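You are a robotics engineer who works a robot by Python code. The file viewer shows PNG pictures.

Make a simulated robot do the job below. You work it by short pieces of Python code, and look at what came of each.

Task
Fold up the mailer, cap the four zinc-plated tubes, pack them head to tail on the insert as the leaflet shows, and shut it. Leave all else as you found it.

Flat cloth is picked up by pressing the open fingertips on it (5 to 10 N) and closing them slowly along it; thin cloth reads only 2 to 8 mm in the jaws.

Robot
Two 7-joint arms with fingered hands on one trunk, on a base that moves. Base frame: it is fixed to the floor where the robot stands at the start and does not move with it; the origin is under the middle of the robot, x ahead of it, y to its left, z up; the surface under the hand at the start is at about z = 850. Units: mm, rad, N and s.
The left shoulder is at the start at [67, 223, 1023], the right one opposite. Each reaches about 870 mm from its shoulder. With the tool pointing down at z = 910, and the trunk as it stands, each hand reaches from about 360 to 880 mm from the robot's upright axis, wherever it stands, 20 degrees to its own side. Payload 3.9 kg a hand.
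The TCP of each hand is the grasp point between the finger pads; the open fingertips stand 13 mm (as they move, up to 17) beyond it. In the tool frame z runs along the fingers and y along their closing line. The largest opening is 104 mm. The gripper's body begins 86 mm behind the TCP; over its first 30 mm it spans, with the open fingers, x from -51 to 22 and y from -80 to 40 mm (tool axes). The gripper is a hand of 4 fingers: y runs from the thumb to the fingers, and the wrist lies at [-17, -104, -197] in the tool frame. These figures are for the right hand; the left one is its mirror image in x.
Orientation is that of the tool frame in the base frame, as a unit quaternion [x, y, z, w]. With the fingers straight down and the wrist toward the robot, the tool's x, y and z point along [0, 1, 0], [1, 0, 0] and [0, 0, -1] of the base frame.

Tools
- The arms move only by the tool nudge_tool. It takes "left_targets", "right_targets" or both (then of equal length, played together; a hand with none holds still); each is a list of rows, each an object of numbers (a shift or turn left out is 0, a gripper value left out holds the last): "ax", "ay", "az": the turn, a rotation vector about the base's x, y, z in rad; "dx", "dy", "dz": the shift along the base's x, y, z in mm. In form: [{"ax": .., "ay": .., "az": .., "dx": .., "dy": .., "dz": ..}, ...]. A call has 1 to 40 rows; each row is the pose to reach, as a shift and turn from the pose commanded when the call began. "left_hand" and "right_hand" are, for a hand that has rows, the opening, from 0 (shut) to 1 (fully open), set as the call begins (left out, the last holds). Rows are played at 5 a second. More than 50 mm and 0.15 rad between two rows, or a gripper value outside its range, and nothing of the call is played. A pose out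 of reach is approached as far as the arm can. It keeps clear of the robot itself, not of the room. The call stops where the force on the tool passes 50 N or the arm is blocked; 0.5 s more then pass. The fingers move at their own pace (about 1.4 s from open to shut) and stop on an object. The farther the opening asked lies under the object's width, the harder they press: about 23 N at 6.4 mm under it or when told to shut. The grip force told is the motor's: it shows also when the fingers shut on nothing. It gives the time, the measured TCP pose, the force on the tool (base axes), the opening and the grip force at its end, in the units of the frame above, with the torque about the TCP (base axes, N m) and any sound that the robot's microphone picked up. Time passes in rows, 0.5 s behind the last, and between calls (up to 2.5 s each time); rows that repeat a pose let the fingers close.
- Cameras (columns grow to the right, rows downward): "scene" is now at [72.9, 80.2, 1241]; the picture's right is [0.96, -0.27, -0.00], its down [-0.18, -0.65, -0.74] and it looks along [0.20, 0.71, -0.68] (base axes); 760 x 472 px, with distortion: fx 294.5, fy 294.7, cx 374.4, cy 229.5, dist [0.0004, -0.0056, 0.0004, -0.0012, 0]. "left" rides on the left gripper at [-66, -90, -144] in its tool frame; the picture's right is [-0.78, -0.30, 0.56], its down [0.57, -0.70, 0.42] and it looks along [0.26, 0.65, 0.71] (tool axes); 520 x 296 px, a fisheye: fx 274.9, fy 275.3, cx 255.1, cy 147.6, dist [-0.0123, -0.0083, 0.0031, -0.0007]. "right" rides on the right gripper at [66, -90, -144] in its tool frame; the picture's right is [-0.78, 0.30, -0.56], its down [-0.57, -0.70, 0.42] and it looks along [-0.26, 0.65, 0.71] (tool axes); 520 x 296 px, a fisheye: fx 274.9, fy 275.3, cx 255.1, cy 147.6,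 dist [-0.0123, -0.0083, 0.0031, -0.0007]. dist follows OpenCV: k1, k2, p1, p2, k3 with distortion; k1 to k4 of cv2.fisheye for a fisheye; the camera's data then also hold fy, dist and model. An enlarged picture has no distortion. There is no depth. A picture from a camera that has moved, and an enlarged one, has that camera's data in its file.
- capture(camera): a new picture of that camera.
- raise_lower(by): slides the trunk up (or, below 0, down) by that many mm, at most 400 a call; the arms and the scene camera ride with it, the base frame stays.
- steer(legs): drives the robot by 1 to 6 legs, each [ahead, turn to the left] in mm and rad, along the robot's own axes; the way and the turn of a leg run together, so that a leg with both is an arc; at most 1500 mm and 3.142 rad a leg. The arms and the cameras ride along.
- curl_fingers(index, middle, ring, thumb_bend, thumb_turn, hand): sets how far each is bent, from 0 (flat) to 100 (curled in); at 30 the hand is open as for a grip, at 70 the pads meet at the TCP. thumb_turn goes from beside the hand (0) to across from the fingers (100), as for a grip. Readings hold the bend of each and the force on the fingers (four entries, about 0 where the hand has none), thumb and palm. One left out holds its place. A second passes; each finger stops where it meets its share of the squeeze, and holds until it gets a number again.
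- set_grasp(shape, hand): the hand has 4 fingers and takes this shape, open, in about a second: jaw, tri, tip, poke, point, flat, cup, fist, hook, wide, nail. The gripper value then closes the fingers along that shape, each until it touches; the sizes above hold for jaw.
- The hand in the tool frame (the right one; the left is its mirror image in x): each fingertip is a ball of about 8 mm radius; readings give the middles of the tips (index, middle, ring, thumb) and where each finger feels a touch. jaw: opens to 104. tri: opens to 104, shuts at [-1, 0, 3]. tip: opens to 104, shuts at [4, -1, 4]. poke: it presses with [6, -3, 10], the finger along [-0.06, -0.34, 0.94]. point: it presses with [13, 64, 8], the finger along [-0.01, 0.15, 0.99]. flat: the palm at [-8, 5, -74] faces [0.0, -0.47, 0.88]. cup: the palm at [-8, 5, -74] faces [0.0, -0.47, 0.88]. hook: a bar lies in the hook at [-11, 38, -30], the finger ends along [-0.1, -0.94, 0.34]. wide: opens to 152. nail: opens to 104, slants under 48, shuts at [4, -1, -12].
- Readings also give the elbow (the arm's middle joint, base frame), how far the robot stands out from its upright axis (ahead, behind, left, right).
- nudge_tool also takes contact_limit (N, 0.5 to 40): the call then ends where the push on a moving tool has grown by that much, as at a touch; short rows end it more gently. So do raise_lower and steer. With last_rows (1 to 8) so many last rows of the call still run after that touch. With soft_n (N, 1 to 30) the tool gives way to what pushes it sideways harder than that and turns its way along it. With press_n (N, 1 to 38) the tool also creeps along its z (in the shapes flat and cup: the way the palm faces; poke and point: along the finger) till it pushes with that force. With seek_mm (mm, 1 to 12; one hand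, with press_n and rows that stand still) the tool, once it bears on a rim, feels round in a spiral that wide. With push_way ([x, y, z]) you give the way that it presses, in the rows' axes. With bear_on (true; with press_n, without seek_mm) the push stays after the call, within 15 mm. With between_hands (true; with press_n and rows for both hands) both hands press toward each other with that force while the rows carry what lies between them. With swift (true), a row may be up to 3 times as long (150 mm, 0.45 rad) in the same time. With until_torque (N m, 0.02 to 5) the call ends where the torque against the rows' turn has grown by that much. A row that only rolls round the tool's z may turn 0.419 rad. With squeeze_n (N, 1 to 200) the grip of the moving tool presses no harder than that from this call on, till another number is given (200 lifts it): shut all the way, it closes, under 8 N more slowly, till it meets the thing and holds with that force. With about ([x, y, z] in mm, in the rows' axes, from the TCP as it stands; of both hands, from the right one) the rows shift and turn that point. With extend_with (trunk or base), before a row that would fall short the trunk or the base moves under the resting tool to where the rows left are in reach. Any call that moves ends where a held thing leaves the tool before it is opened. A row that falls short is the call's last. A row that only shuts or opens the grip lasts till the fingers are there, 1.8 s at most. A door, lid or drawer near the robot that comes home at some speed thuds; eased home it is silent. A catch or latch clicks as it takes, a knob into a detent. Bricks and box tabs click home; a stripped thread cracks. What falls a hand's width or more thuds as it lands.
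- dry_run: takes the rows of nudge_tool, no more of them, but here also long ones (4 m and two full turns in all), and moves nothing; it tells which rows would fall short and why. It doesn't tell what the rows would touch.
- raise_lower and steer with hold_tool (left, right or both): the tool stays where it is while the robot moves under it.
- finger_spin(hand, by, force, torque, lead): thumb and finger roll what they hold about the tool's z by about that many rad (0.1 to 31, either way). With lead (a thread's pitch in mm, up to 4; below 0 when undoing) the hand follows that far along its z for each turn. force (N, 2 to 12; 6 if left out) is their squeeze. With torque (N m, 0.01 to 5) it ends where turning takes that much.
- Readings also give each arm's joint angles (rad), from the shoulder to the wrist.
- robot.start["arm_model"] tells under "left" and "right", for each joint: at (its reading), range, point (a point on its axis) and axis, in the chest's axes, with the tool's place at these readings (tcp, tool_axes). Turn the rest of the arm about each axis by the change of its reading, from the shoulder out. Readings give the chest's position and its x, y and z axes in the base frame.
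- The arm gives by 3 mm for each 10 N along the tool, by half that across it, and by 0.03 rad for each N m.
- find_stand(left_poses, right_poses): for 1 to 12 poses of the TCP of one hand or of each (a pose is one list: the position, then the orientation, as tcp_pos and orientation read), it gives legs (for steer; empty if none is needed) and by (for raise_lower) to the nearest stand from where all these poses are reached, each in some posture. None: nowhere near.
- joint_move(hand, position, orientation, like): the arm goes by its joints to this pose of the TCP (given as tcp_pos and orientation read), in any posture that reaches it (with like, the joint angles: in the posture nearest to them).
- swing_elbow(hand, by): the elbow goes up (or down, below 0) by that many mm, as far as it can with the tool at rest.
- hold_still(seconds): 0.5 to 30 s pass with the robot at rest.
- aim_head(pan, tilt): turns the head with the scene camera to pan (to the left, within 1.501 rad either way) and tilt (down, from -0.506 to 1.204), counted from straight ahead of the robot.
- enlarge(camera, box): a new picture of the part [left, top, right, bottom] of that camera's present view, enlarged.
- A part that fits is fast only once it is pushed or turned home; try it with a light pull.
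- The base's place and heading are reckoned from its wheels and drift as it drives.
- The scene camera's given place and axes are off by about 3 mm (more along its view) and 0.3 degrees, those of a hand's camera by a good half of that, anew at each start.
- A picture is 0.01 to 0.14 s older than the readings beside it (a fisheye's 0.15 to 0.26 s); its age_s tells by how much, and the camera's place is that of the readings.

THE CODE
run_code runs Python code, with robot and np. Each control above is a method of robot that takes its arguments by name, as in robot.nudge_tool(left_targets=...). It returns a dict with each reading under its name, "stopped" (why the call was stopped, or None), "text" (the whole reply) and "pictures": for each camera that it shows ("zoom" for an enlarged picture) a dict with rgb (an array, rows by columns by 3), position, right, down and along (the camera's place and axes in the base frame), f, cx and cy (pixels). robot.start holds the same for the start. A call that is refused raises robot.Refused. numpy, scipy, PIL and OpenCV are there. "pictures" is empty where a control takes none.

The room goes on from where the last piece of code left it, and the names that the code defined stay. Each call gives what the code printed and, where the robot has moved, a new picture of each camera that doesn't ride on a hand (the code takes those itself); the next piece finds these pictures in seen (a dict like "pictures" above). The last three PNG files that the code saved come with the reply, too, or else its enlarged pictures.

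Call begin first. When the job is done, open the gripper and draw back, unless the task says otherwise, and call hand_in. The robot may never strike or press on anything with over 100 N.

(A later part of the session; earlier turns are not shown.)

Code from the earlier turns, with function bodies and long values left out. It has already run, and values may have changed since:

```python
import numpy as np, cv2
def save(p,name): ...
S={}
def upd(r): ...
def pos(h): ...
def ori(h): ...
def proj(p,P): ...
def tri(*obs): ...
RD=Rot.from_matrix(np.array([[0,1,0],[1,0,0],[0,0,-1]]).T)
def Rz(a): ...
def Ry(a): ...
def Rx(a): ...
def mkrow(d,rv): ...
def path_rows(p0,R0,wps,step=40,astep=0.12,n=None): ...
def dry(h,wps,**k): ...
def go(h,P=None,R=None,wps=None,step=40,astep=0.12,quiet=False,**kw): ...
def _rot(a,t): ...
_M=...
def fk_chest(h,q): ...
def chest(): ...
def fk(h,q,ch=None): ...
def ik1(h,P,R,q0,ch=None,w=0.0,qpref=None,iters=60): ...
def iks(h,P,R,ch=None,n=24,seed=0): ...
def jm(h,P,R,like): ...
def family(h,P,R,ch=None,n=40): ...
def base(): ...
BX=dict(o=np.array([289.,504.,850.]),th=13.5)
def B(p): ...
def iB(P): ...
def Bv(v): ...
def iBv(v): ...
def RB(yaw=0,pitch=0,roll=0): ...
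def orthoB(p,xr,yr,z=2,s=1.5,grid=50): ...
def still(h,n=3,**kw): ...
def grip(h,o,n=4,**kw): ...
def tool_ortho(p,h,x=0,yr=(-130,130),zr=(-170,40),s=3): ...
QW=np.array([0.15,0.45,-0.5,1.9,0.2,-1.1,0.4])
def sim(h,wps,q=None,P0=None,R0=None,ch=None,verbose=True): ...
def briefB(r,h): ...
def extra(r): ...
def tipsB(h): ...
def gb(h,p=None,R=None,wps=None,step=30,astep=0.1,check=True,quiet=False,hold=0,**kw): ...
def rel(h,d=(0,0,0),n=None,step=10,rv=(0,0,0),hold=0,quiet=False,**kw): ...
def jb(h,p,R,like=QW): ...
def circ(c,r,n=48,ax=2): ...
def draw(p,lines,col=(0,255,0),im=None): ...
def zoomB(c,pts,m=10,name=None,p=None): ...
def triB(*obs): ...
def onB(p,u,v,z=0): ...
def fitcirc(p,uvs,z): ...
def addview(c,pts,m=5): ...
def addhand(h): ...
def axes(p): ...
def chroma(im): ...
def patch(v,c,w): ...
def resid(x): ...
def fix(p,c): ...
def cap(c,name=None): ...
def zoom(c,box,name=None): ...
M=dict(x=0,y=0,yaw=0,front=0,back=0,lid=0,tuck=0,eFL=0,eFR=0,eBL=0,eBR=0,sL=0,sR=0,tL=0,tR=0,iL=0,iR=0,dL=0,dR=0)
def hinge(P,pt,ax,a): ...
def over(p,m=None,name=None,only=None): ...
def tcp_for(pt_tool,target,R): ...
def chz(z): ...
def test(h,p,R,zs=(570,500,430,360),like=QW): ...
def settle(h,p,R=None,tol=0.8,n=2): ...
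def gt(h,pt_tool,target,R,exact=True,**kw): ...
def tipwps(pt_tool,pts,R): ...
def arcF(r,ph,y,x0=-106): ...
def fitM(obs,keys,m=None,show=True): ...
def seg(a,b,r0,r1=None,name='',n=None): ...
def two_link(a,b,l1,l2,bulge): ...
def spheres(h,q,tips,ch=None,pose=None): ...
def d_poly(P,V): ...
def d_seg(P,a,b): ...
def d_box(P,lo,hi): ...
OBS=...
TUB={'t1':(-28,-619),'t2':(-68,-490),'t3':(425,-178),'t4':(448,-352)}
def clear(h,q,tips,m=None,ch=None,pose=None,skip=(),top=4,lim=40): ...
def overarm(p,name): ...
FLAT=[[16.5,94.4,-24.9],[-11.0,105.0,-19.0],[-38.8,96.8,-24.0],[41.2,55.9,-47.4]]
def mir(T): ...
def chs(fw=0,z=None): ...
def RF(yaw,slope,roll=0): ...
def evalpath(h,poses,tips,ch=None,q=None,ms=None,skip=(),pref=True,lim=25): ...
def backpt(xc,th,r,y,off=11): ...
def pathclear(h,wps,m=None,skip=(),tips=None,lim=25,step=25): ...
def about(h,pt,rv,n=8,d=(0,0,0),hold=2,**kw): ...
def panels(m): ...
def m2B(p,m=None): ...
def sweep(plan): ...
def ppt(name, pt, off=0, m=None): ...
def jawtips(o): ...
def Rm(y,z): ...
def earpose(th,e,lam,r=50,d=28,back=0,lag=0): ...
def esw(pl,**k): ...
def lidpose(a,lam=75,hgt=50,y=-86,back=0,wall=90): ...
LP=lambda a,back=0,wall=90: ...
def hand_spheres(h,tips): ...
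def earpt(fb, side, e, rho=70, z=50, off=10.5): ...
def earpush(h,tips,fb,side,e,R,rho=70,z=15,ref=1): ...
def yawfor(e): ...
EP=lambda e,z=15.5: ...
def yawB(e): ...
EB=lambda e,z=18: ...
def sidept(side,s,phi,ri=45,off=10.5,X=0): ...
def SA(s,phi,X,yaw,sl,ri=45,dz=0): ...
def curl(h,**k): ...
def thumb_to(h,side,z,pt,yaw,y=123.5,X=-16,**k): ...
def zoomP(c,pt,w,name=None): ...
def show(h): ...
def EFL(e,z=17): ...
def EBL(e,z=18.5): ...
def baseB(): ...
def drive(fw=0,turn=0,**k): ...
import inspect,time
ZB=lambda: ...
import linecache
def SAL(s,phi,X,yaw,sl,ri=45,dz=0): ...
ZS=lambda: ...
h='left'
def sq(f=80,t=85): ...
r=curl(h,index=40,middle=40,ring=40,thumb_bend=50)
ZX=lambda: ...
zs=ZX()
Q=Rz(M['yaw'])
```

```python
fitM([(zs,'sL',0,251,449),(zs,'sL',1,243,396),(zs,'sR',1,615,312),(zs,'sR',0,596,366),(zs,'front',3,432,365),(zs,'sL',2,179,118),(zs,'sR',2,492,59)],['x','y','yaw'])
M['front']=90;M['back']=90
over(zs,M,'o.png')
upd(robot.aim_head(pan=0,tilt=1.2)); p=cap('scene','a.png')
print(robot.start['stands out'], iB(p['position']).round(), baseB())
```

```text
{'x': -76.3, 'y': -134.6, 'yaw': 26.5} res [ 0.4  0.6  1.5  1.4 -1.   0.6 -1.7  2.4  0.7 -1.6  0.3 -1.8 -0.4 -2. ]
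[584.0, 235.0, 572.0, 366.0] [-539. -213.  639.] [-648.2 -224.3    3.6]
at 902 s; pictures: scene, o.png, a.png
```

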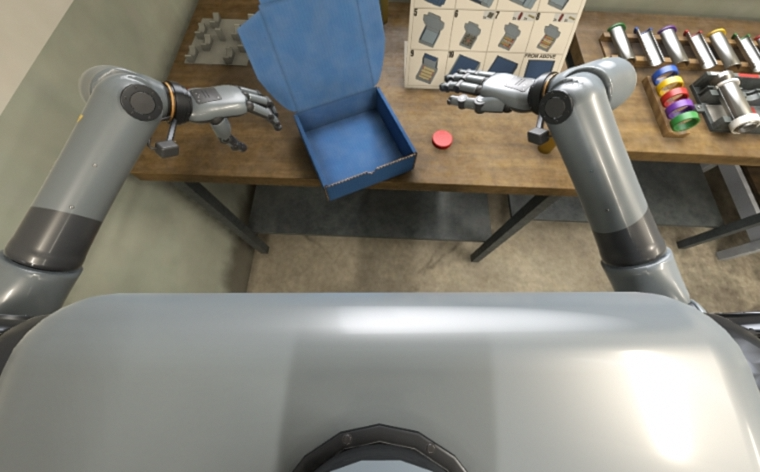

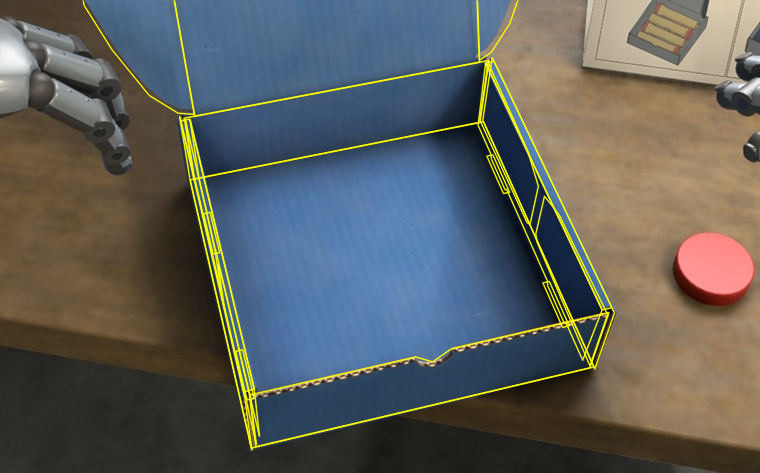

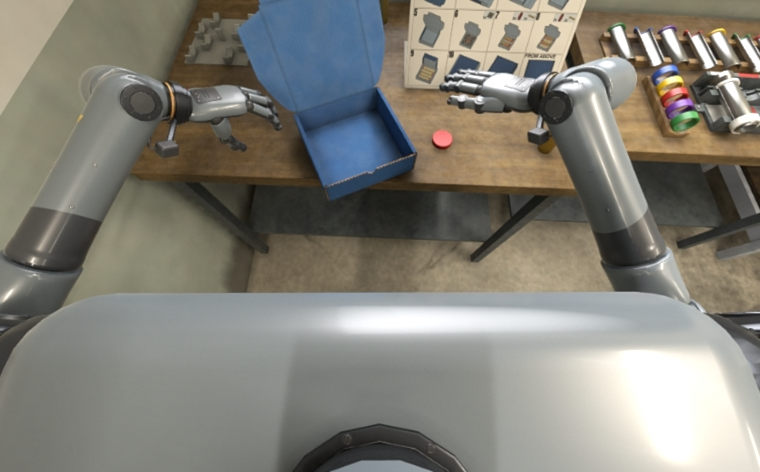

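```python
print('legs',onB(p,265,250,-850).round(),onB(p,474,259,-850).round(),onB(p,680,244,-850).round())
for zz in (-850,-700,-600): print('shelf',zz,onB(p,255,233,zz).round(),onB(p,487,241,zz).round())
print('edge',onB(p,135,178,0).round(),onB(p,450,184,0).round(),onB(p,572,189,0).round())
upd(robot.aim_head(pan=0,tilt=0.85)); p2=cap('scene','a.png')
z=zoom('scene',(230,300,560,472),'b.png')
```

```text
legs [-111.  393. -850.] [ -96. -706. -850.] [   51. -1820.  -850.]
shelf -850 [ -19.  465. -850.] [   8. -782. -850.]
shelf -700 [ -72.  397. -700.] [ -48. -725. -700.]
shelf -600 [-107.  351. -600.] [ -84. -687. -600.]
edge [-188.  409.    0.] [-160. -378.    0.] [-156. -678.    0.]
at 903 s; pictures: scene, a.png, b.png
```

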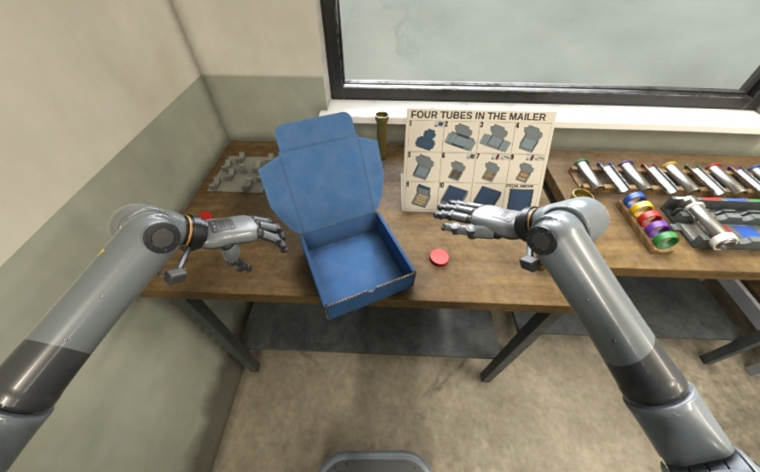

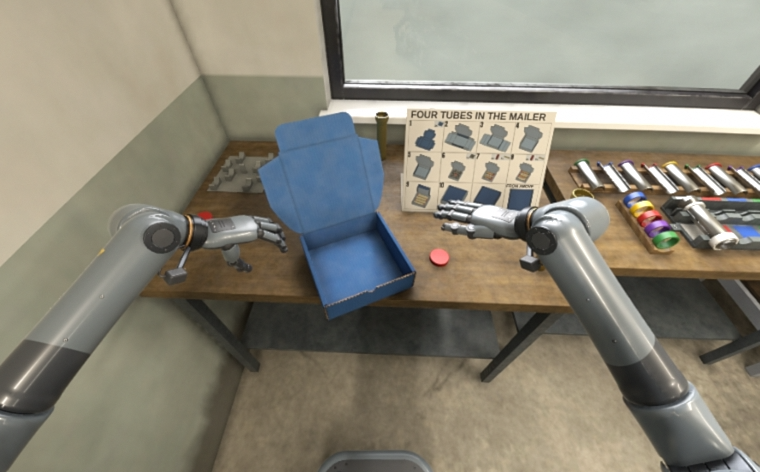

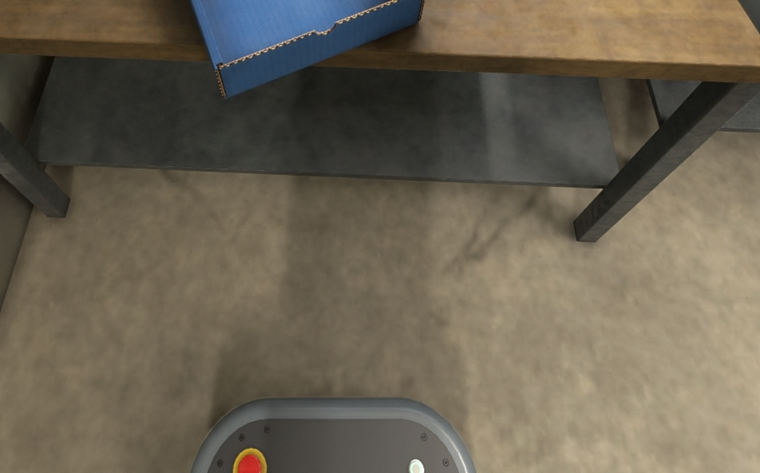

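```python
print('base front',onB(p2,375,452,-620).round(),onB(p2,375,452,-550).round())
h='left'
upd(robot.set_grasp(shape='jaw',hand=h)); grip(h,0.5,n=6)
M1=dict(M,x=-20,y=10,yaw=-2)
def wallgrip(m,z=48,X=0): return m2B((X,109.5,z),m),RB(m['yaw']-90,0,0)
ms=[dict(M,**{k:M[k]+(M1[k]-M[k])*t for k in('x','y','yaw')}) for t in np.linspace(0,1,4)]
for fw in (0,80):
    evalpath(h,[wallgrip(m) for m in ms],S['left_fingertips'],chs(fw),q=S['left_joint angles'],ms=ms,pref=False,skip=('sL','iL','tL','eFL','eBL'))
print(S['left_fingertips'])
```

```text
base front [-422. -206. -620.] [-427. -206. -550.]
0 e 0.0 mg 0.7 4 [ 0.3  0.8 -0.6  1.8  1.2 -1.1 -0.6] el [-484.  193.  258.] []
1 e 0.0 mg 0.82 6 [ 0.5  0.8 -0.5  1.5  1.4 -1.2 -0.9] el [-447.  195.  282.] []
2 e 0.0 mg 0.66 6 [ 0.7  0.7 -0.6  1.1  1.6 -1.3 -1.3] el [-397.  175.  308.] []
3 e 0.046 mg 0.15 4 [ 1.1  0.5 -0.6  0.2  1.6 -1.5 -1.9] el [-305.   80.  383.] []
0 e 0.0 mg 0.42 4 [ 0.1  0.8 -0.5  2.1  1.  -1.1 -0.5] el [-476.  212.  248.] []
1 e 0.0 mg 0.63 4 [ 0.2  0.9 -0.4  1.9  1.3 -1.2 -0.8] el [-440.  226.  272.] []
2 e 0.0 mg 0.7 6 [ 0.4  0.9 -0.5  1.6  1.5 -1.3 -1.2] el [-397.  223.  289.] []
3 e 0.0 mg 0.53 6 [ 0.6  0.8 -0.5  1.2  1.6 -1.5 -1.5] el [-342.  203.  308.] []
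[[-10.2, 33.1, 4.2], [10.7, 33.3, 3.5], [31.8, 34.1, 0.3], [0.6, -33.8, 3.1]]
at 907 s; pictures: scene
```

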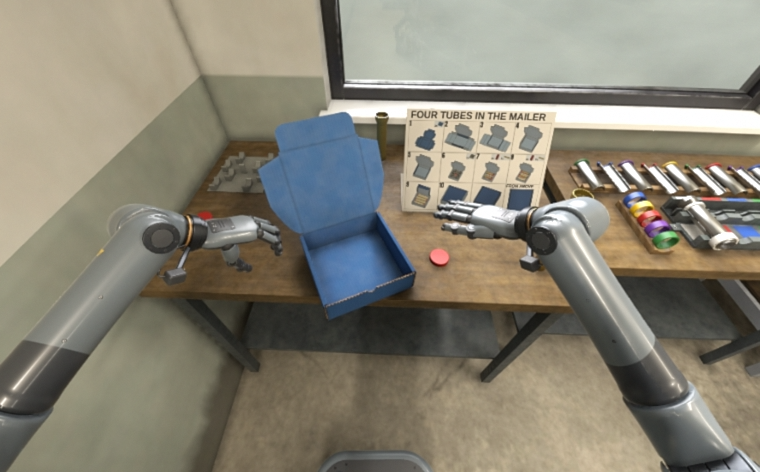

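```python
evalpath('right',[(iB(pos('right')),ori('right'))],FLAT,chs(80),q=S['right_joint angles'],ms=[M],lim=80)
drive(80,0,hold_tool='both')
p,R=wallgrip(M,X=10)
pathclear(h,[(p+[0,0,60],R),(p,R)],M)
gb(h,wps=[(p+[0,0,60],R),(p,R)],step=15,contact_limit=5); show(h)
r=grip(h,0,n=6,squeeze_n=18); briefB(r,h); show(h)
```

```text
0 e 0.0 mg 0.13 4 [-0.2  0.6 -0.1  2.4  0.9 -1.2 -0.2] el [-507. -608.  224.] []
drive 80 0 None [-569.5 -214.     3.8]
  path left margin 0.18 err 0.0 q [ 0.1  0.8 -0.5  2.1  1.1 -1.1 -0.5] [(19, 'sL', 'thumb_t'), (19, 'tL', 'thumb_t'), (21, 'iL', 'index_t'), (22, 'eBL', 'thumb_t'), (24, 'eFL', 'index_t')]
left t=917.1 stop=None B=[-115.9  -30.7   46. ] F=[-0.2  0.5  0.5] T=[ 0.02 -0.01  0.01] open=51.2 grip=0.0 ff=[0.1, 0.1, 0.0, 0.1, 0.0, 0.0]
   elbowB=[-469.  212.  249.] j=[ 0.11  0.81 -0.49  2.05  1.06 -1.1  -0.52]
[50.0, 50.0, 50.0, 51.0, 100.0] [[  0.8  77.5  41.7]
 [ 21.7  77.4  42.4]
 [ 42.8  76.6  45.6]
 [ 11.5 144.5  43. ]]
left t=919.9 stop=None B=[-115.9  -30.8   46. ] F=[ 0.2 -0.1 -0.4] T=[ 0.01  0.01 -0.05] open=2.6 grip=17.7 ff=[11.3, 3.2, 3.3, 0.0, 17.4, 0.1]
   elbowB=[-469.  212.  249.] j=[ 0.11  0.81 -0.49  2.05  1.07 -1.1  -0.52]
[70.0, 70.0, 70.0, 67.0, 100.0] [[  3.2 103.4  41.9]
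 [ 22.5 102.3  43.3]
 [ 41.2 103.3  45. ]
 [ 10.6 123.7  43.5]]
at 920 s; pictures: scene
```

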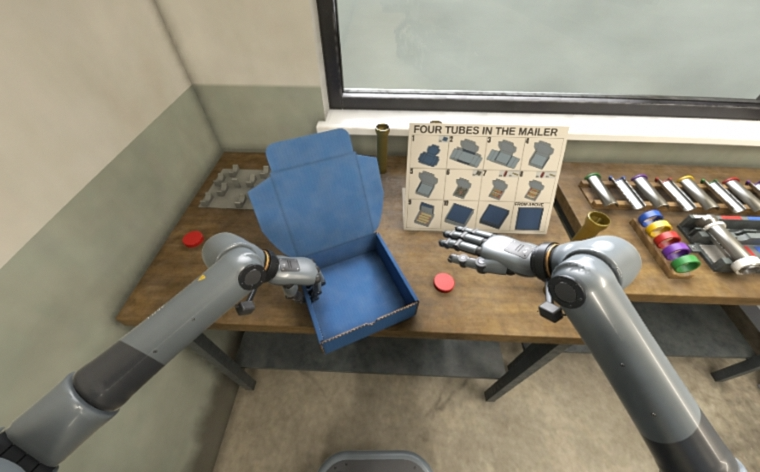

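```python
M1=dict(M,x=-20,y=10,yaw=-3)
ms=[dict(M,**{k:M[k]+(M1[k]-M[k])*t for k in('x','y','yaw')}) for t in np.linspace(0,1,6)]
r=gb(h,wps=[wallgrip(m,47,10) for m in ms[1:]],step=8,astep=0.04,hold=2,squeeze_n=13); show(h)
M.update(x=-20,y=10,yaw=0)
zs=ZX(); save(zs,'z.png'); over(zs,M,'o.png')
```

```text
left t=925.5 stop=None B=[ -6.5 117.4  49.3] F=[-0.1  0.  -0.7] T=[-0.01  0.03  0.01] open=3.0 grip=12.7 ff=[9.2, 1.7, 2.3, 0.1, 12.9, 0.1]
   elbowB=[-330.  187.  303.] j=[ 0.66  0.75 -0.47  1.12  1.56 -1.52 -1.52]
[69.0, 70.0, 70.0, 68.0, 100.0] [[164.6 191.9  45.2]
 [179.4 181.   45.1]
 [197.9 173.9  48.7]
 [181.1 205.9  46.8]]
at 925 s; pictures: scene, z.png, o.png
```

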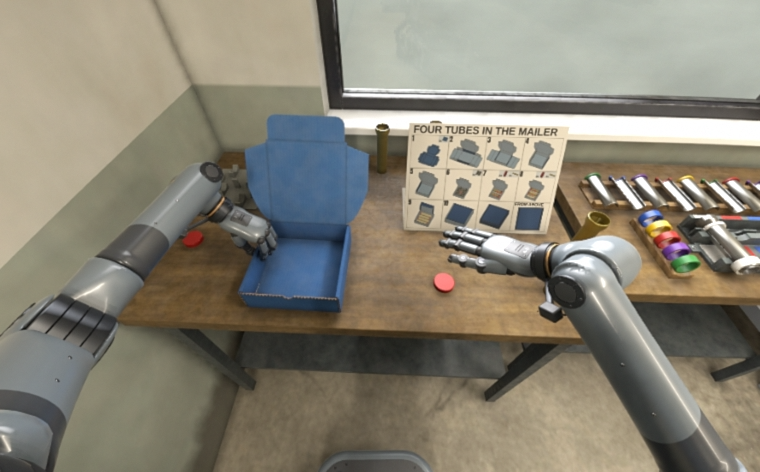

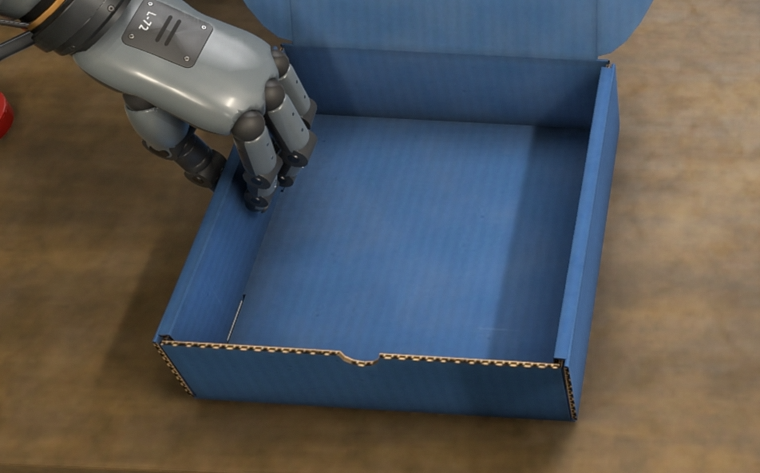

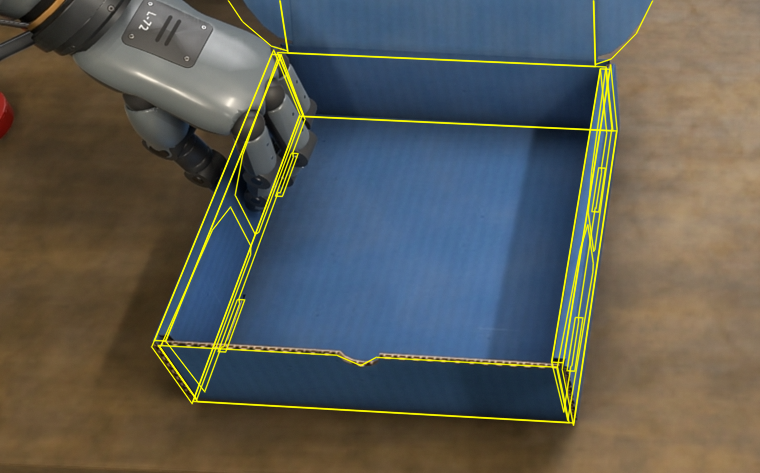

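```python
rel(h,(0,0,-2.5),n=2,hold=1); grip(h,0.5,n=6); rel(h,(0,0,80),step=20,quiet=True)
gb(h,(-40,260,200),RB(-35,-15,0),step=30)
zs=ZX(); over(zs,M,'o.png')
zi=zoomB('scene',[(200,200,0),(420,420,0),(200,420,0),(420,200,50)],5,name='a.png')
zl=zoomB('scene',[(150,-252,0),(150,-674,0),(295,-252,263),(295,-674,263)],3,name='b.png')
```

```text
left t=926.1 stop=None B=[ -6.3 117.1  47. ] F=[0.1 0.9 0.6] T=[-0.02  0.01  0.  ] open=3.0 grip=13.0 ff=[8.9, 1.6, 2.3, 0.0, 13.3, 0.0]
   elbowB=[-333.  189.  308.] j=[ 0.66  0.75 -0.48  1.12  1.56 -1.52 -1.53]
left t=932.8 stop=None B=[-41.1 260.9 200.4] F=[-0.1 -0.6  0.1] T=[ 0.05 -0.02 -0.01] open=52.0 grip=0.0 ff=[0.1, 0.1, 0.1, 0.0, 0.0, 0.0]
   elbowB=[-496.  272.  329.] j=[ 0.03  1.09  0.18  1.69  1.67 -1.08 -0.72]
at 933 s; pictures: scene, o.png, a.png, b.png
```

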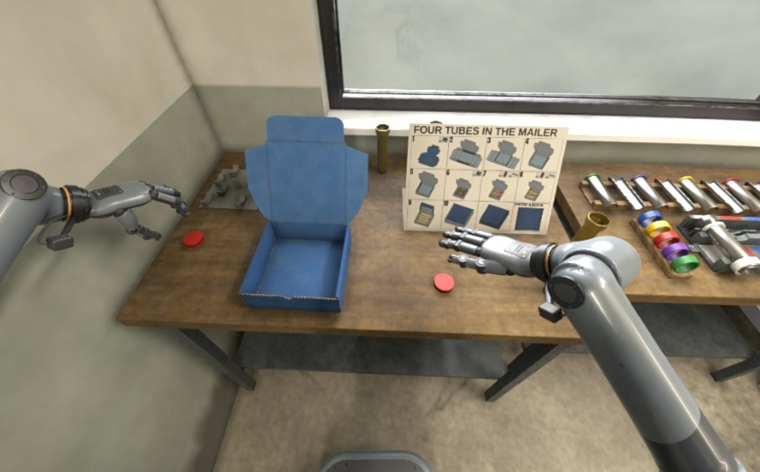

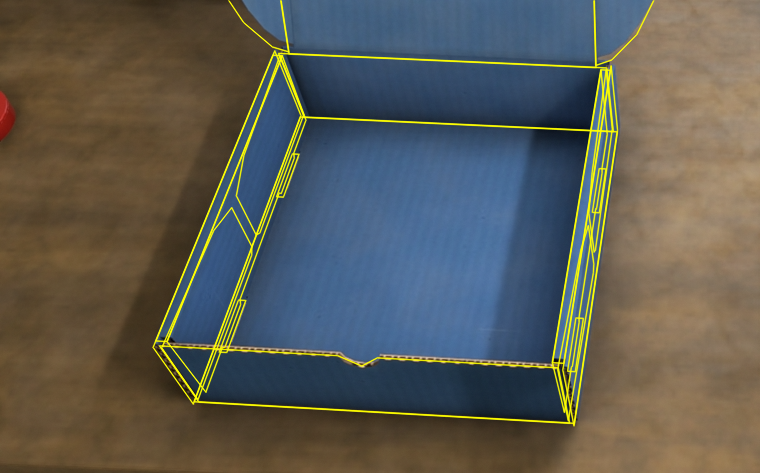

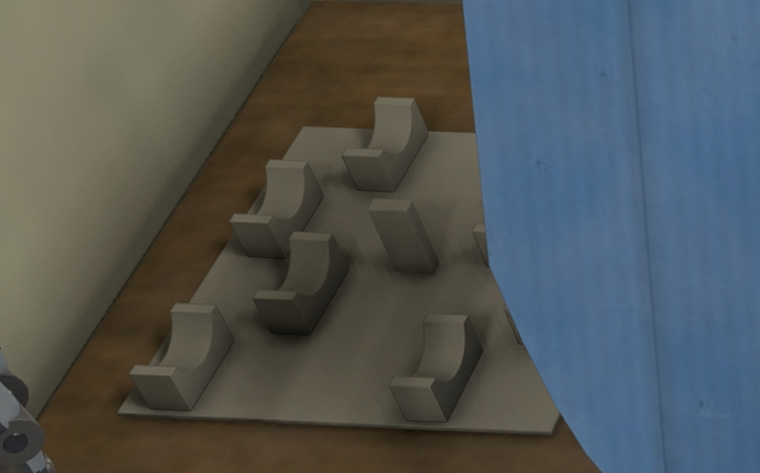

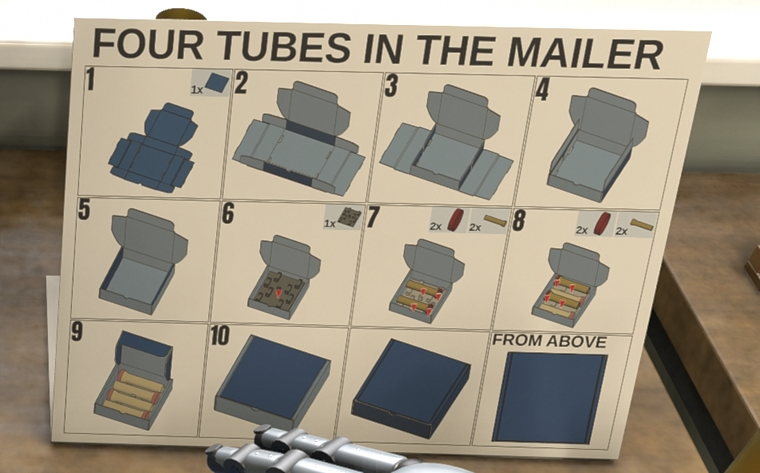

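```python
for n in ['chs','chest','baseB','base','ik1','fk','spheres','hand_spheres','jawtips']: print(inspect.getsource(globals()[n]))
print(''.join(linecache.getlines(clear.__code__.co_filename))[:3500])
print(iB(chest()[0]).round(), QW, TUB)
```

```text
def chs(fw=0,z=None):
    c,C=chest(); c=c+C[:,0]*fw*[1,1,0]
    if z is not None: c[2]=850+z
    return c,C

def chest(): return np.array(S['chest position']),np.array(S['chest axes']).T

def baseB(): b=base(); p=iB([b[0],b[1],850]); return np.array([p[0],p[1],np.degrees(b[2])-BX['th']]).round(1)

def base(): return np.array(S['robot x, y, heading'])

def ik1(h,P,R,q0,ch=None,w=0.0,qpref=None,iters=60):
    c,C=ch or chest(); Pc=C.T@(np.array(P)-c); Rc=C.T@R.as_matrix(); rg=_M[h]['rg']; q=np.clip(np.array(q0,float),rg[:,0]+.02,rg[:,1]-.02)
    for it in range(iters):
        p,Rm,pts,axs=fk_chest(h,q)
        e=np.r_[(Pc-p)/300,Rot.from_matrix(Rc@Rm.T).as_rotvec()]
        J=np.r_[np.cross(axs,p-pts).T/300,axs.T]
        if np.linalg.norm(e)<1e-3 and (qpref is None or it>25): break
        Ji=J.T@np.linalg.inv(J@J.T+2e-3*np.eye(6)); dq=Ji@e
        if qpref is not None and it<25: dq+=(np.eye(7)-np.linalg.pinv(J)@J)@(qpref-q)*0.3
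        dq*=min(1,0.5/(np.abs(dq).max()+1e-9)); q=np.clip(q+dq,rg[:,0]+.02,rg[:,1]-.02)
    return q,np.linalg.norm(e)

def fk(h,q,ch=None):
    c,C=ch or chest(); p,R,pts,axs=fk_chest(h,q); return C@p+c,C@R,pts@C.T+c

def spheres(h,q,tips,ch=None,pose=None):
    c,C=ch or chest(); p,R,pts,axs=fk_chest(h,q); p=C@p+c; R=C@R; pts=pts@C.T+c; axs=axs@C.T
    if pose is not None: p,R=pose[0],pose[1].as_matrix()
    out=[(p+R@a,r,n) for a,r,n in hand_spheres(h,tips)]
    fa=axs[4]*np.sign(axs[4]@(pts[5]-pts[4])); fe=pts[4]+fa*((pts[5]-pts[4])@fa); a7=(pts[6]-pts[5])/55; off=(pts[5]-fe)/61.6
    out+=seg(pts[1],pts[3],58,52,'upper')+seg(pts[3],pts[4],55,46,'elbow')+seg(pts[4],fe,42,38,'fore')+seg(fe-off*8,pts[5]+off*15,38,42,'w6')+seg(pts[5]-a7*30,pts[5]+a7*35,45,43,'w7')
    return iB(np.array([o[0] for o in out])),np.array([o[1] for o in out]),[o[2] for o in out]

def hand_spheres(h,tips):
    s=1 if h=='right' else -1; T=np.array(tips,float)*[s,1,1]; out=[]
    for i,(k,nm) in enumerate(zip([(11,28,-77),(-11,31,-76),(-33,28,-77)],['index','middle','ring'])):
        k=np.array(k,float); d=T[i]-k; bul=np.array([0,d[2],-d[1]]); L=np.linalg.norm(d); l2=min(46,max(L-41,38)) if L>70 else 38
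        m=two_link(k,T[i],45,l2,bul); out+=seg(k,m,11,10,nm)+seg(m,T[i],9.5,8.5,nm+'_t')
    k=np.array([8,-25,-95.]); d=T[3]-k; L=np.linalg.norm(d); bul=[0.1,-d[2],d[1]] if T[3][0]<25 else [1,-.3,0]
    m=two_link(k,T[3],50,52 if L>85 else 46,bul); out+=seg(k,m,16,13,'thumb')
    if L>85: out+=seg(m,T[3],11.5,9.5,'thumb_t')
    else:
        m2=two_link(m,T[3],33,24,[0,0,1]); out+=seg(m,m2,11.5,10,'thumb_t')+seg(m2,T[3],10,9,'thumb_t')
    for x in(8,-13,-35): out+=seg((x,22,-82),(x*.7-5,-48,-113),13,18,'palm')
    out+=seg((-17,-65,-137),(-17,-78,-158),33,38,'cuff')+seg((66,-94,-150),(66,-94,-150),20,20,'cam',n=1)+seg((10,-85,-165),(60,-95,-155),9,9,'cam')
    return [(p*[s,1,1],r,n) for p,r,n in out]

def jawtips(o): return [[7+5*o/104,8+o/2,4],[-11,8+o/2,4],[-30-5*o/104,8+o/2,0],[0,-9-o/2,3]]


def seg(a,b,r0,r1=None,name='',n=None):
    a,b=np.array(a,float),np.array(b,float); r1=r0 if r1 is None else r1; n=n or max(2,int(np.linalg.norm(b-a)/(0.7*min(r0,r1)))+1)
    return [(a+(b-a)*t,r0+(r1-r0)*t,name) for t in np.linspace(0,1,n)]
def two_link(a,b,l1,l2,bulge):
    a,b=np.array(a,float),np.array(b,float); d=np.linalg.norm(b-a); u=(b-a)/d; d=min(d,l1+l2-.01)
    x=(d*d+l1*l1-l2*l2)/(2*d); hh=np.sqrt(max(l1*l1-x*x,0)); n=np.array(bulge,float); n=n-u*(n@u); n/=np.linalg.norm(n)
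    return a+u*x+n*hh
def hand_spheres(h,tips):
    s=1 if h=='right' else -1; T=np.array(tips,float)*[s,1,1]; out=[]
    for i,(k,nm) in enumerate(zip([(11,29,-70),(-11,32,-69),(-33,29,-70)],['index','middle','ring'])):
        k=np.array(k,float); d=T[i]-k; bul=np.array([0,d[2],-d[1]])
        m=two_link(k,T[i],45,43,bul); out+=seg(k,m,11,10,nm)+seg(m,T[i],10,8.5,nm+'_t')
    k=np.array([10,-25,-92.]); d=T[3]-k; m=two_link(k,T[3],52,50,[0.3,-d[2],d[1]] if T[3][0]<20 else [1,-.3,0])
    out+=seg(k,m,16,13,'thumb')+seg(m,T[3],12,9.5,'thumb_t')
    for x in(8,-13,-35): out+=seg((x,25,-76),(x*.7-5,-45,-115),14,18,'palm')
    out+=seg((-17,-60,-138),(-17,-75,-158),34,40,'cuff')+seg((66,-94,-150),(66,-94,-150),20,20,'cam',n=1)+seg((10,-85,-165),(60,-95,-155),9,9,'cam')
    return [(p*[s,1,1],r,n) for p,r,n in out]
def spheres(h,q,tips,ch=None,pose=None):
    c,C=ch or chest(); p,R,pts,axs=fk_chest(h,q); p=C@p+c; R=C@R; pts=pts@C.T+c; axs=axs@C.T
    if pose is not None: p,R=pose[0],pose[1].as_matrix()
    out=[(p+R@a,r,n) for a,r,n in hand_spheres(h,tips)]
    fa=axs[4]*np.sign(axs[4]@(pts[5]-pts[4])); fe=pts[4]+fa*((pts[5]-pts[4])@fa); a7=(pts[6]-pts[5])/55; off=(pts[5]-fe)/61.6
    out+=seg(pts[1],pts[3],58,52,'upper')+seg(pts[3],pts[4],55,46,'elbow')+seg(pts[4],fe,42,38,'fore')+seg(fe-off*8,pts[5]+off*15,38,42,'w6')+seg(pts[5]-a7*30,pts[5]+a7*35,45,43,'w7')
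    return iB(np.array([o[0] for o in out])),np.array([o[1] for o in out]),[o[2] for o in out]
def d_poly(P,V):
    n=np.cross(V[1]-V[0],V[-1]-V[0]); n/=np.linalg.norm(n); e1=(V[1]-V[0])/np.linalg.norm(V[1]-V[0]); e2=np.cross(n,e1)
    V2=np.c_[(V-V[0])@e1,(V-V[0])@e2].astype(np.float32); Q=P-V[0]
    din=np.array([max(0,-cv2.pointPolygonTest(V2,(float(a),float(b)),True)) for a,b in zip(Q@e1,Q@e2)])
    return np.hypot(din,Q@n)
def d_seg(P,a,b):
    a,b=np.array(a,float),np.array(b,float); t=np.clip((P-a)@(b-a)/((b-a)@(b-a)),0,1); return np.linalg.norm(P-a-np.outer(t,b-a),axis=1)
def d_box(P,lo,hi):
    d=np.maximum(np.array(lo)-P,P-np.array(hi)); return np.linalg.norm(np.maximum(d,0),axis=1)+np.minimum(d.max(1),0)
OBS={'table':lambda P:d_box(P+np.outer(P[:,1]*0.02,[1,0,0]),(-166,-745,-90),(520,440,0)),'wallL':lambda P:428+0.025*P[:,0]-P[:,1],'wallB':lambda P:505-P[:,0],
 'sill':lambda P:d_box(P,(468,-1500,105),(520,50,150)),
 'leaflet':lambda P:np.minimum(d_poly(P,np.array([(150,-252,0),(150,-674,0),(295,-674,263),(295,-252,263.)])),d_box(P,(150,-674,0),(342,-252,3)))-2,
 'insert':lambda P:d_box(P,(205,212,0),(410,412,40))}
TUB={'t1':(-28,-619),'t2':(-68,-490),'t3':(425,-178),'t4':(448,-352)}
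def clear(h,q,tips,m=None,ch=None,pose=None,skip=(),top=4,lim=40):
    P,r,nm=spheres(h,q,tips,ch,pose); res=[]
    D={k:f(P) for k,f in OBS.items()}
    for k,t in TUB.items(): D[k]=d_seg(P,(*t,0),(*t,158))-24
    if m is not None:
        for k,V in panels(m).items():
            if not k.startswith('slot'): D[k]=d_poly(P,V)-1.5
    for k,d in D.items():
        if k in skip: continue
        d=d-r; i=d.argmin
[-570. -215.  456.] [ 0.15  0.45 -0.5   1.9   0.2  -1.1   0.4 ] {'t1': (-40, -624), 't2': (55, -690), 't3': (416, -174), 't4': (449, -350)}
at 933 s; pictures: none, as the robot has not moved
```

```python
upd(robot.raise_lower(by=130)); 
upd(robot.aim_head(pan=-0.55,tilt=0.7)); p=cap('scene','a.png')
z=zoomB('scene',[(100,-600,0),(100,-1150,0),(480,-600,100),(480,-1150,100)],3,name='b.png')
q=np.array(QW); pts=fk('right',[0,0,0,0.1,0,0,0])[2]; print(np.linalg.norm(pts[3]-pts[1]),np.linalg.norm(pts[5]-pts[3]),np.linalg.norm(pts[5]-pts[1]),_M['right']['rg'].round(2).tolist())
print(iB(chest()[0]).round(), iB(pos('right')).round(), iB(pos('left')).round())
```

```text
290.66139415071666 347.64213092026995 635.15940504211 [[-1.15, 2.97], [-0.4, 2.57], [-2.57, 2.57], [0.03, 2.51], [-2.86, 2.86], [-2.01, 2.01], [-3.0, 3.0]]
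[-570. -214.  585.] [-105. -397.  280.] [-41. 261. 330.]
at 936 s; pictures: scene, a.png, b.png
```

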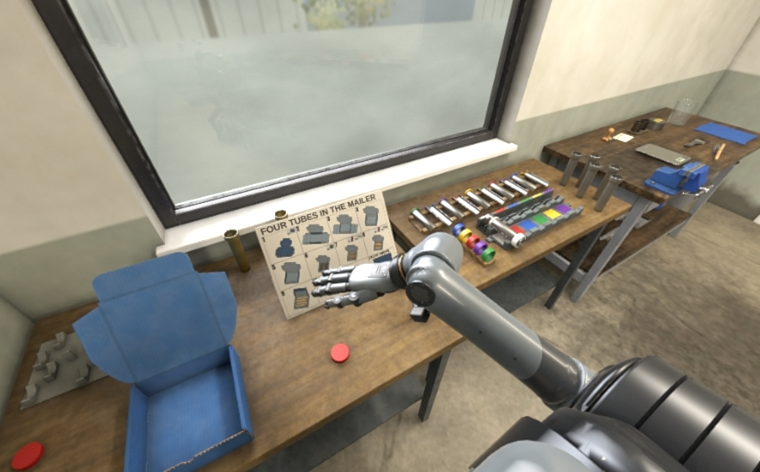

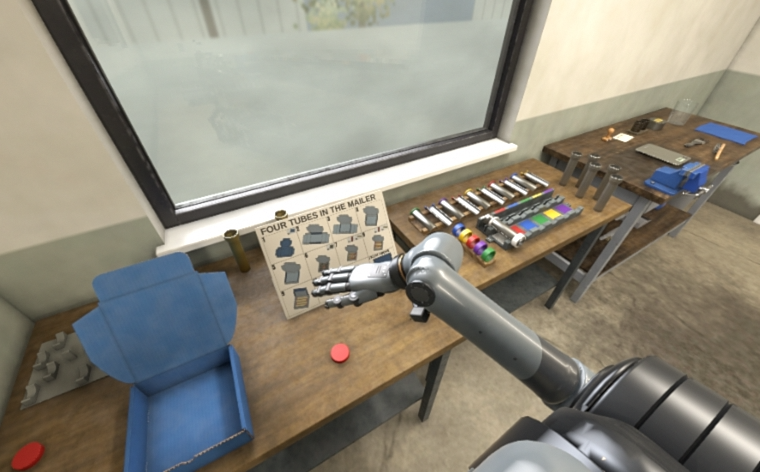

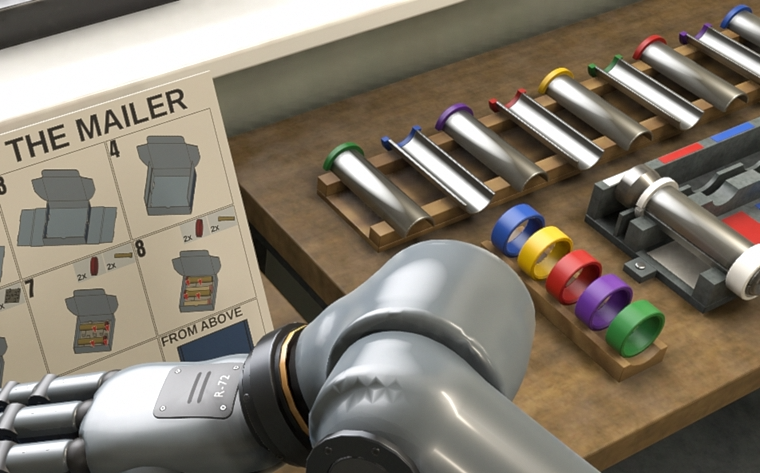

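```python
for nm,(u,v,zz) in dict(rackRL=(318,196,0),rackFL=(378,250,0),trayF=(620,380,0),trayB=(484,248,0),tabRL=(240,178,0),fixt=(586,215,0),green=(340,145,55),leafTR=(210,72,263)).items(): print(nm,onB(z,u,v,zz).round())
def chsB(X,Y,hd,z):
    c0,C0=chest(); return B((X,Y,z)), Rz(hd-baseB()[2]).as_matrix()@C0
OBS['table2']=lambda P:d_box(P,(-20,-2000,-90),(505,-790,0))
OBS['rack']=lambda P:d_box(P,(240,-2000,0),(410,-840,65))
OBS['rings']=lambda P:d_box(P,(10,-1000,0),(240,-885,65))
print(ori('right').inv().apply(fk('right',S['right_joint angles'])[2][[4,5,6]]-pos('right')).round())
```

```text
rackRL [ 381. -857.    0.]
rackFL [ 275. -863.    0.]
trayF [  19. -954.    0.]
trayB [ 225. -963.    0.]
tabRL [ 450. -798.    0.]
fixt [  216. -1095.     0.]
green [ 388. -886.   55.]
leafTR [ 299. -672.  263.]
[[  95. -311. -152.]
 [ -17. -103. -197.]
 [ -17.  -70. -153.]]
at 936 s; pictures: none, as the robot has not moved
```

```python
OBS['table2']=lambda P:d_box(P,(-40,-2000,-90),(505,-790,0))
OBS['rack']=lambda P:d_box(P,(255,-2000,0),(410,-853,65))
OBS['rings']=lambda P:d_box(P,(10,-1025,0),(230,-950,65))
TRI=lambda o:[[12,8+o/2,3],[-11,8+o/2,4],[-35,60,0],[0,-9-o/2,1]]
def mincl(h,q,tips,ch,skip=('table',),m=None,tubes=('t3','t4')):
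    P,r,nm=spheres(h,q,tips,ch); best=(999,'','')
    for k,f in OBS.items():
        if k in ('wallL','insert','cap1','capL'): continue
        d=f(P)-r
        if k=='table': d=np.where([n.endswith('_t') for n in nm],99,d)
        i=d.argmin()
        if d[i]<best[0]: best=(round(d[i]),k,nm[i])
    for k in tubes:
        d=d_seg(P,(*TUB[k],0),(*TUB[k],158))-24-r; i=d.argmin()
        if d[i]<best[0]: best=(round(d[i]),k,nm[i])
    return best
rng=np.random.default_rng(0); t0=time.time(); res={}
rg=_M['right']['rg']
for cn,c in dict(A=(420,-568),B=(403,-660)).items():
    out=[]; t0=time.time()
    while time.time()-t0<25:
        X=rng.choice([-400,-440]); Y=rng.uniform(-900,-450); hd=rng.uniform(0,50); zs_=rng.uniform(200,560)
        if Y<-520 and X>-430 and hd>15: continue
        yaw=rng.uniform(20,120); pt=rng.uniform(-25,10)
        R=RB(yaw,pt,0); ch=chsB(X,Y,hd,zs_); P=B((*c,12)); w=P+R.apply([-17,-103,-197]); sh=ch[0]+ch[1]@[67,-223,0]
        if np.linalg.norm(w-sh)>625: continue
        q,e=ik1('right',P,R,np.array([0.9,0.5,-0.5,0.9,0.8,-1.1,-0.5])+rng.normal(0,0.3,7),ch,iters=30)
        if e>0.003: continue
        mg=np.minimum(q-rg[:,0],rg[:,1]-q).min()
        if mg<0.15: continue
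        cl=mincl('right',q,jawtips(75),ch); out.append((cl,X,round(Y),round(hd),round(zs_),round(yaw),round(pt),round(mg,2),q.round(1).tolist()))
    out.sort(key=lambda a:-a[0][0]); res[cn]=out; print(cn,len(out))
    for o in out[:10]: print(o)
```

```text
A 1886
((11, 'sill', 'palm'), np.int64(-440), -659, 47, 255, 65, -25, np.float64(1.11), [0.4, 1.1, 0.0, 1.1, 1.7, -0.9, -0.8])
((10, 'sill', 'palm'), np.int64(-440), -737, 48, 267, 67, -24, np.float64(1.0), [0.6, 0.8, 0.2, 1.0, 1.3, -1.0, -0.8])
((9, 'sill', 'palm'), np.int64(-440), -655, 45, 210, 68, -24, np.float64(0.87), [0.5, 0.9, 0.2, 1.1, 1.4, -1.1, -0.8])
((8, 'leaflet', 'fore'), np.int64(-440), -578, 42, 247, 62, -25, np.float64(1.0), [0.4, 1.0, 0.2, 1.1, 1.6, -1.0, -0.8])
((8, 'sill', 'palm'), np.int64(-440), -658, 49, 283, 67, -21, np.float64(0.57), [0.6, 1.4, -0.6, 1.0, 2.3, -0.7, -1.0])
((7, 'leaflet', 'fore'), np.int64(-440), -798, 49, 222, 61, -20, np.float64(1.08), [0.6, 0.9, -0.0, 1.1, 1.1, -0.9, -0.4])
((6, 'sill', 'palm'), np.int64(-400), -492, 38, 250, 77, -24, np.float64(0.69), [0.5, 1.1, 0.1, 0.9, 1.9, -1.3, -1.2])
((5, 'sill', 'palm'), np.int64(-400), -515, 31, 217, 71, -17, np.float64(0.79), [0.7, 1.0, -0.1, 1.1, 1.7, -1.2, -0.9])
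((4, 'leaflet', 'fore'), np.int64(-440), -573, 42, 216, 67, -18, np.float64(0.72), [0.7, 1.4, -0.5, 1.0, 2.1, -1.0, -0.9])
((3, 'leaflet', 'fore'), np.int64(-400), -483, 40, 210, 73, -17, np.float64(0.79), [0.4, 1.3, -0.0, 1.1, 2.0, -1.2, -1.0])
B 1764
((28, 'table', 'thumb'), np.int64(-440), -734, 46, 410, 54, -22, np.float64(1.05), [0.3, 0.8, 0.1, 1.1, 1.4, -0.7, -0.8])
((28, 'leaflet', 'thumb_t'), np.int64(-440), -730, 38, 360, 54, -21, np.float64(0.96), [0.5, 0.6, 0.2, 1.1, 1.0, -0.9, -0.7])
((28, 'sill', 'ring'), np.int64(-400), -516, 32, 387, 58, -22, np.float64(0.92), [0.3, 0.8, 0.3, 1.0, 1.5, -1.1, -1.2])
((28, 'sill', 'ring'), np.int64(-440), -524, 32, 332, 54, -21, np.float64(0.91), [0.5, 0.9, 0.2, 0.9, 1.5, -1.1, -1.0])
((27, 'leaflet', 'thumb_t'), np.int64(-440), -774, 38, 347, 53, -21, np.float64(1.11), [0.6, 0.9, -0.5, 1.1, 1.4, -0.5, -0.4])
((27, 'sill', 'ring'), np.int64(-440), -481, 40, 226, 61, -22, np.float64(0.46), [0.5, 0.9, 0.8, 0.9, 1.2, -1.5, -1.1])
((27, 'sill', 'ring'), np.int64(-440), -486, 35, 243, 53, -20, np.float64(0.8), [0.3, 1.0, 0.4, 1.1, 1.4, -1.2, -0.9])
((27, 'sill', 'ring'), np.int64(-400), -496, 36, 309, 54, -19, np.float64(0.96), [0.1, 1.0, 0.3, 1.3, 1.6, -1.0, -0.9])
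((27, 'table', 'thumb'), np.int64(-400), -513, 37, 277, 62, -23, np.float64(0.75), [0.2, 0.9, 0.5, 1.2, 1.6, -1.3, -1.0])
((27, 'sill', 'ring'), np.int64(-400), -482, 27, 339, 55, -20, np.float64(0.89), [0.4, 0.8, 0.2, 1.1, 1.4, -1.1, -1.0])
at 936 s; pictures: none, as the robot has not moved
```

```python
def baseok(X,Y):
    return min(np.hypot(X+120,Y+706),np.hypot(X-10,Y+830))>330 and d_box(np.array([[X,Y,0.]]),(-160,-745,-9),(500,440,9))[0]>245 and X<-290
res={}
for cn,c in dict(A=(420,-568),B=(403,-660)).items():
    out=[]; t0=time.time()
    while time.time()-t0<28:
        X=rng.uniform(-460,-290); Y=rng.uniform(-1150,-450); hd=rng.uniform(0,75); zs_=rng.uniform(200,560)
        if not baseok(X,Y): continue
        yaw=rng.uniform(20,110); pt=rng.uniform(-8,-3); ro=rng.uniform(-10,10)
        R=Rz(BX['th']+yaw)*Ry(pt)*Rx(ro)*RD; ch=chsB(X,Y,hd,zs_); P=B((*c,12)); w=P+R.apply([-17,-103,-197]); sh=ch[0]+ch[1]@[67,-223,0]
        if np.linalg.norm(w-sh)>615: continue
        q,e=ik1('right',P,R,np.array([0.7,0.7,-0.2,1.0,1.2,-1.1,-0.7])+rng.normal(0,0.3,7),ch,iters=30)
        if e>0.003: continue
        mg=np.minimum(q-rg[:,0],rg[:,1]-q).min()
        if mg<0.2: continue
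        cl=mincl('right',q,jawtips(75),ch); out.append((cl,round(X),round(Y),round(hd),round(zs_),round(yaw),round(pt),round(ro),float(round(mg,2)),q.round(1).tolist()))
    out.sort(key=lambda a:-a[0][0]); res[cn]=out; print(cn,len(out))
    for o in out[:12]: print(o)
```

```text
A 1362
((12, 'sill', 'palm'), -304, -1013, 63, 311, 81, -5, -9, 1.16, [0.8, 1.1, -0.8, 1.2, 1.2, -0.7, -0.1])
((11, 'sill', 'palm'), -309, -1028, 62, 260, 80, -7, -8, 1.0, [0.7, 0.8, -0.3, 1.1, 1.0, -1.0, -0.3])
((9, 'sill', 'w7'), -345, -978, 75, 259, 94, -8, -9, 0.96, [0.3, 1.2, 0.0, 1.2, 1.4, -1.0, -0.7])
((9, 'sill', 'palm'), -328, -983, 71, 252, 89, -5, -6, 1.14, [0.6, 1.3, -0.5, 1.2, 1.7, -0.9, -0.5])
((9, 'sill', 'palm'), -343, -954, 74, 281, 86, -5, -6, 0.77, [0.3, 0.9, 0.3, 1.2, 1.0, -1.2, -0.6])
((8, 'sill', 'palm'), -331, -1025, 71, 251, 83, -8, -6, 1.04, [0.6, 1.1, -0.2, 1.1, 1.3, -1.0, -0.4])
((8, 'sill', 'palm'), -320, -1004, 72, 316, 84, -6, -5, 0.96, [0.5, 0.9, 0.0, 1.1, 1.1, -1.0, -0.5])
((8, 'leaflet', 'fore'), -324, -976, 74, 402, 81, -7, -7, 1.05, [0.3, 0.7, 0.3, 1.1, 0.9, -1.0, -0.7])
((8, 'sill', 'palm'), -292, -1001, 68, 311, 76, -6, -6, 1.14, [0.4, 1.1, -0.3, 1.4, 1.0, -0.8, -0.0])
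((7, 'sill', 'palm'), -335, -959, 72, 303, 86, -4, -5, 0.93, [0.4, 1.0, 0.0, 1.2, 1.2, -1.1, -0.5])
((6, 'leaflet', 'fore'), -338, -978, 65, 312, 80, -7, -8, 0.9, [0.6, 0.6, 0.2, 1.1, 0.7, -1.1, -0.6])
((6, 'sill', 'palm'), -376, -918, 65, 233, 77, -7, -5, 0.75, [0.6, 0.8, 0.2, 1.2, 0.9, -1.3, -0.5])
B 1868
((32, 'sill', 'palm'), -360, -1028, 60, 313, 88, -4, -10, 0.78, [0.7, 0.6, 0.2, 1.1, 0.7, -1.2, -0.8])
((31, 'sill', 'palm'), -373, -952, 62, 349, 85, -7, -9, 1.08, [0.3, 1.0, -0.0, 1.3, 1.3, -0.9, -0.7])
((31, 'sill', 'palm'), -303, -1035, 49, 345, 86, -5, -10, 1.0, [0.7, 0.6, -0.4, 1.1, 0.9, -1.0, -0.5])
((31, 'sill', 'palm'), -314, -1036, 55, 360, 91, -7, -9, 1.11, [0.6, 0.8, -0.4, 1.1, 1.2, -0.9, -0.6])
((31, 'sill', 'palm'), -378, -984, 60, 363, 87, -7, -10, 1.03, [0.5, 0.8, -0.1, 1.1, 1.2, -1.0, -0.8])
((31, 'sill', 'palm'), -311, -1108, 72, 420, 87, -3, -10, 1.02, [0.4, 0.8, -0.1, 1.1, 1.0, -0.8, -0.6])
((30, 'sill', 'palm'), -427, -948, 71, 363, 80, -7, -10, 1.03, [0.2, 1.3, -0.2, 1.1, 1.7, -0.7, -0.8])
((30, 'sill', 'palm'), -320, -981, 51, 366, 88, -3, -9, 1.03, [0.6, 0.7, -0.3, 1.2, 1.0, -1.0, -0.6])
((30, 'sill', 'palm'), -384, -1028, 68, 268, 83, -6, -9, 0.95, [0.4, 1.0, 0.0, 1.2, 1.2, -1.1, -0.5])
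((30, 'sill', 'palm'), -342, -985, 58, 389, 89, -5, -9, 1.04, [0.5, 0.8, -0.1, 1.2, 1.1, -1.0, -0.8])
((30, 'sill', 'palm'), -395, -902, 61, 280, 84, -7, -9, 0.98, [0.2, 1.1, 0.1, 1.3, 1.4, -1.0, -0.7])
((30, 'sill', 'palm'), -408, -892, 58, 307, 80, -8, -10, 1.05, [0.3, 1.0, -0.0, 1.3, 1.3, -1.0, -0.7])
at 936 s; pictures: none, as the robot has not moved
```

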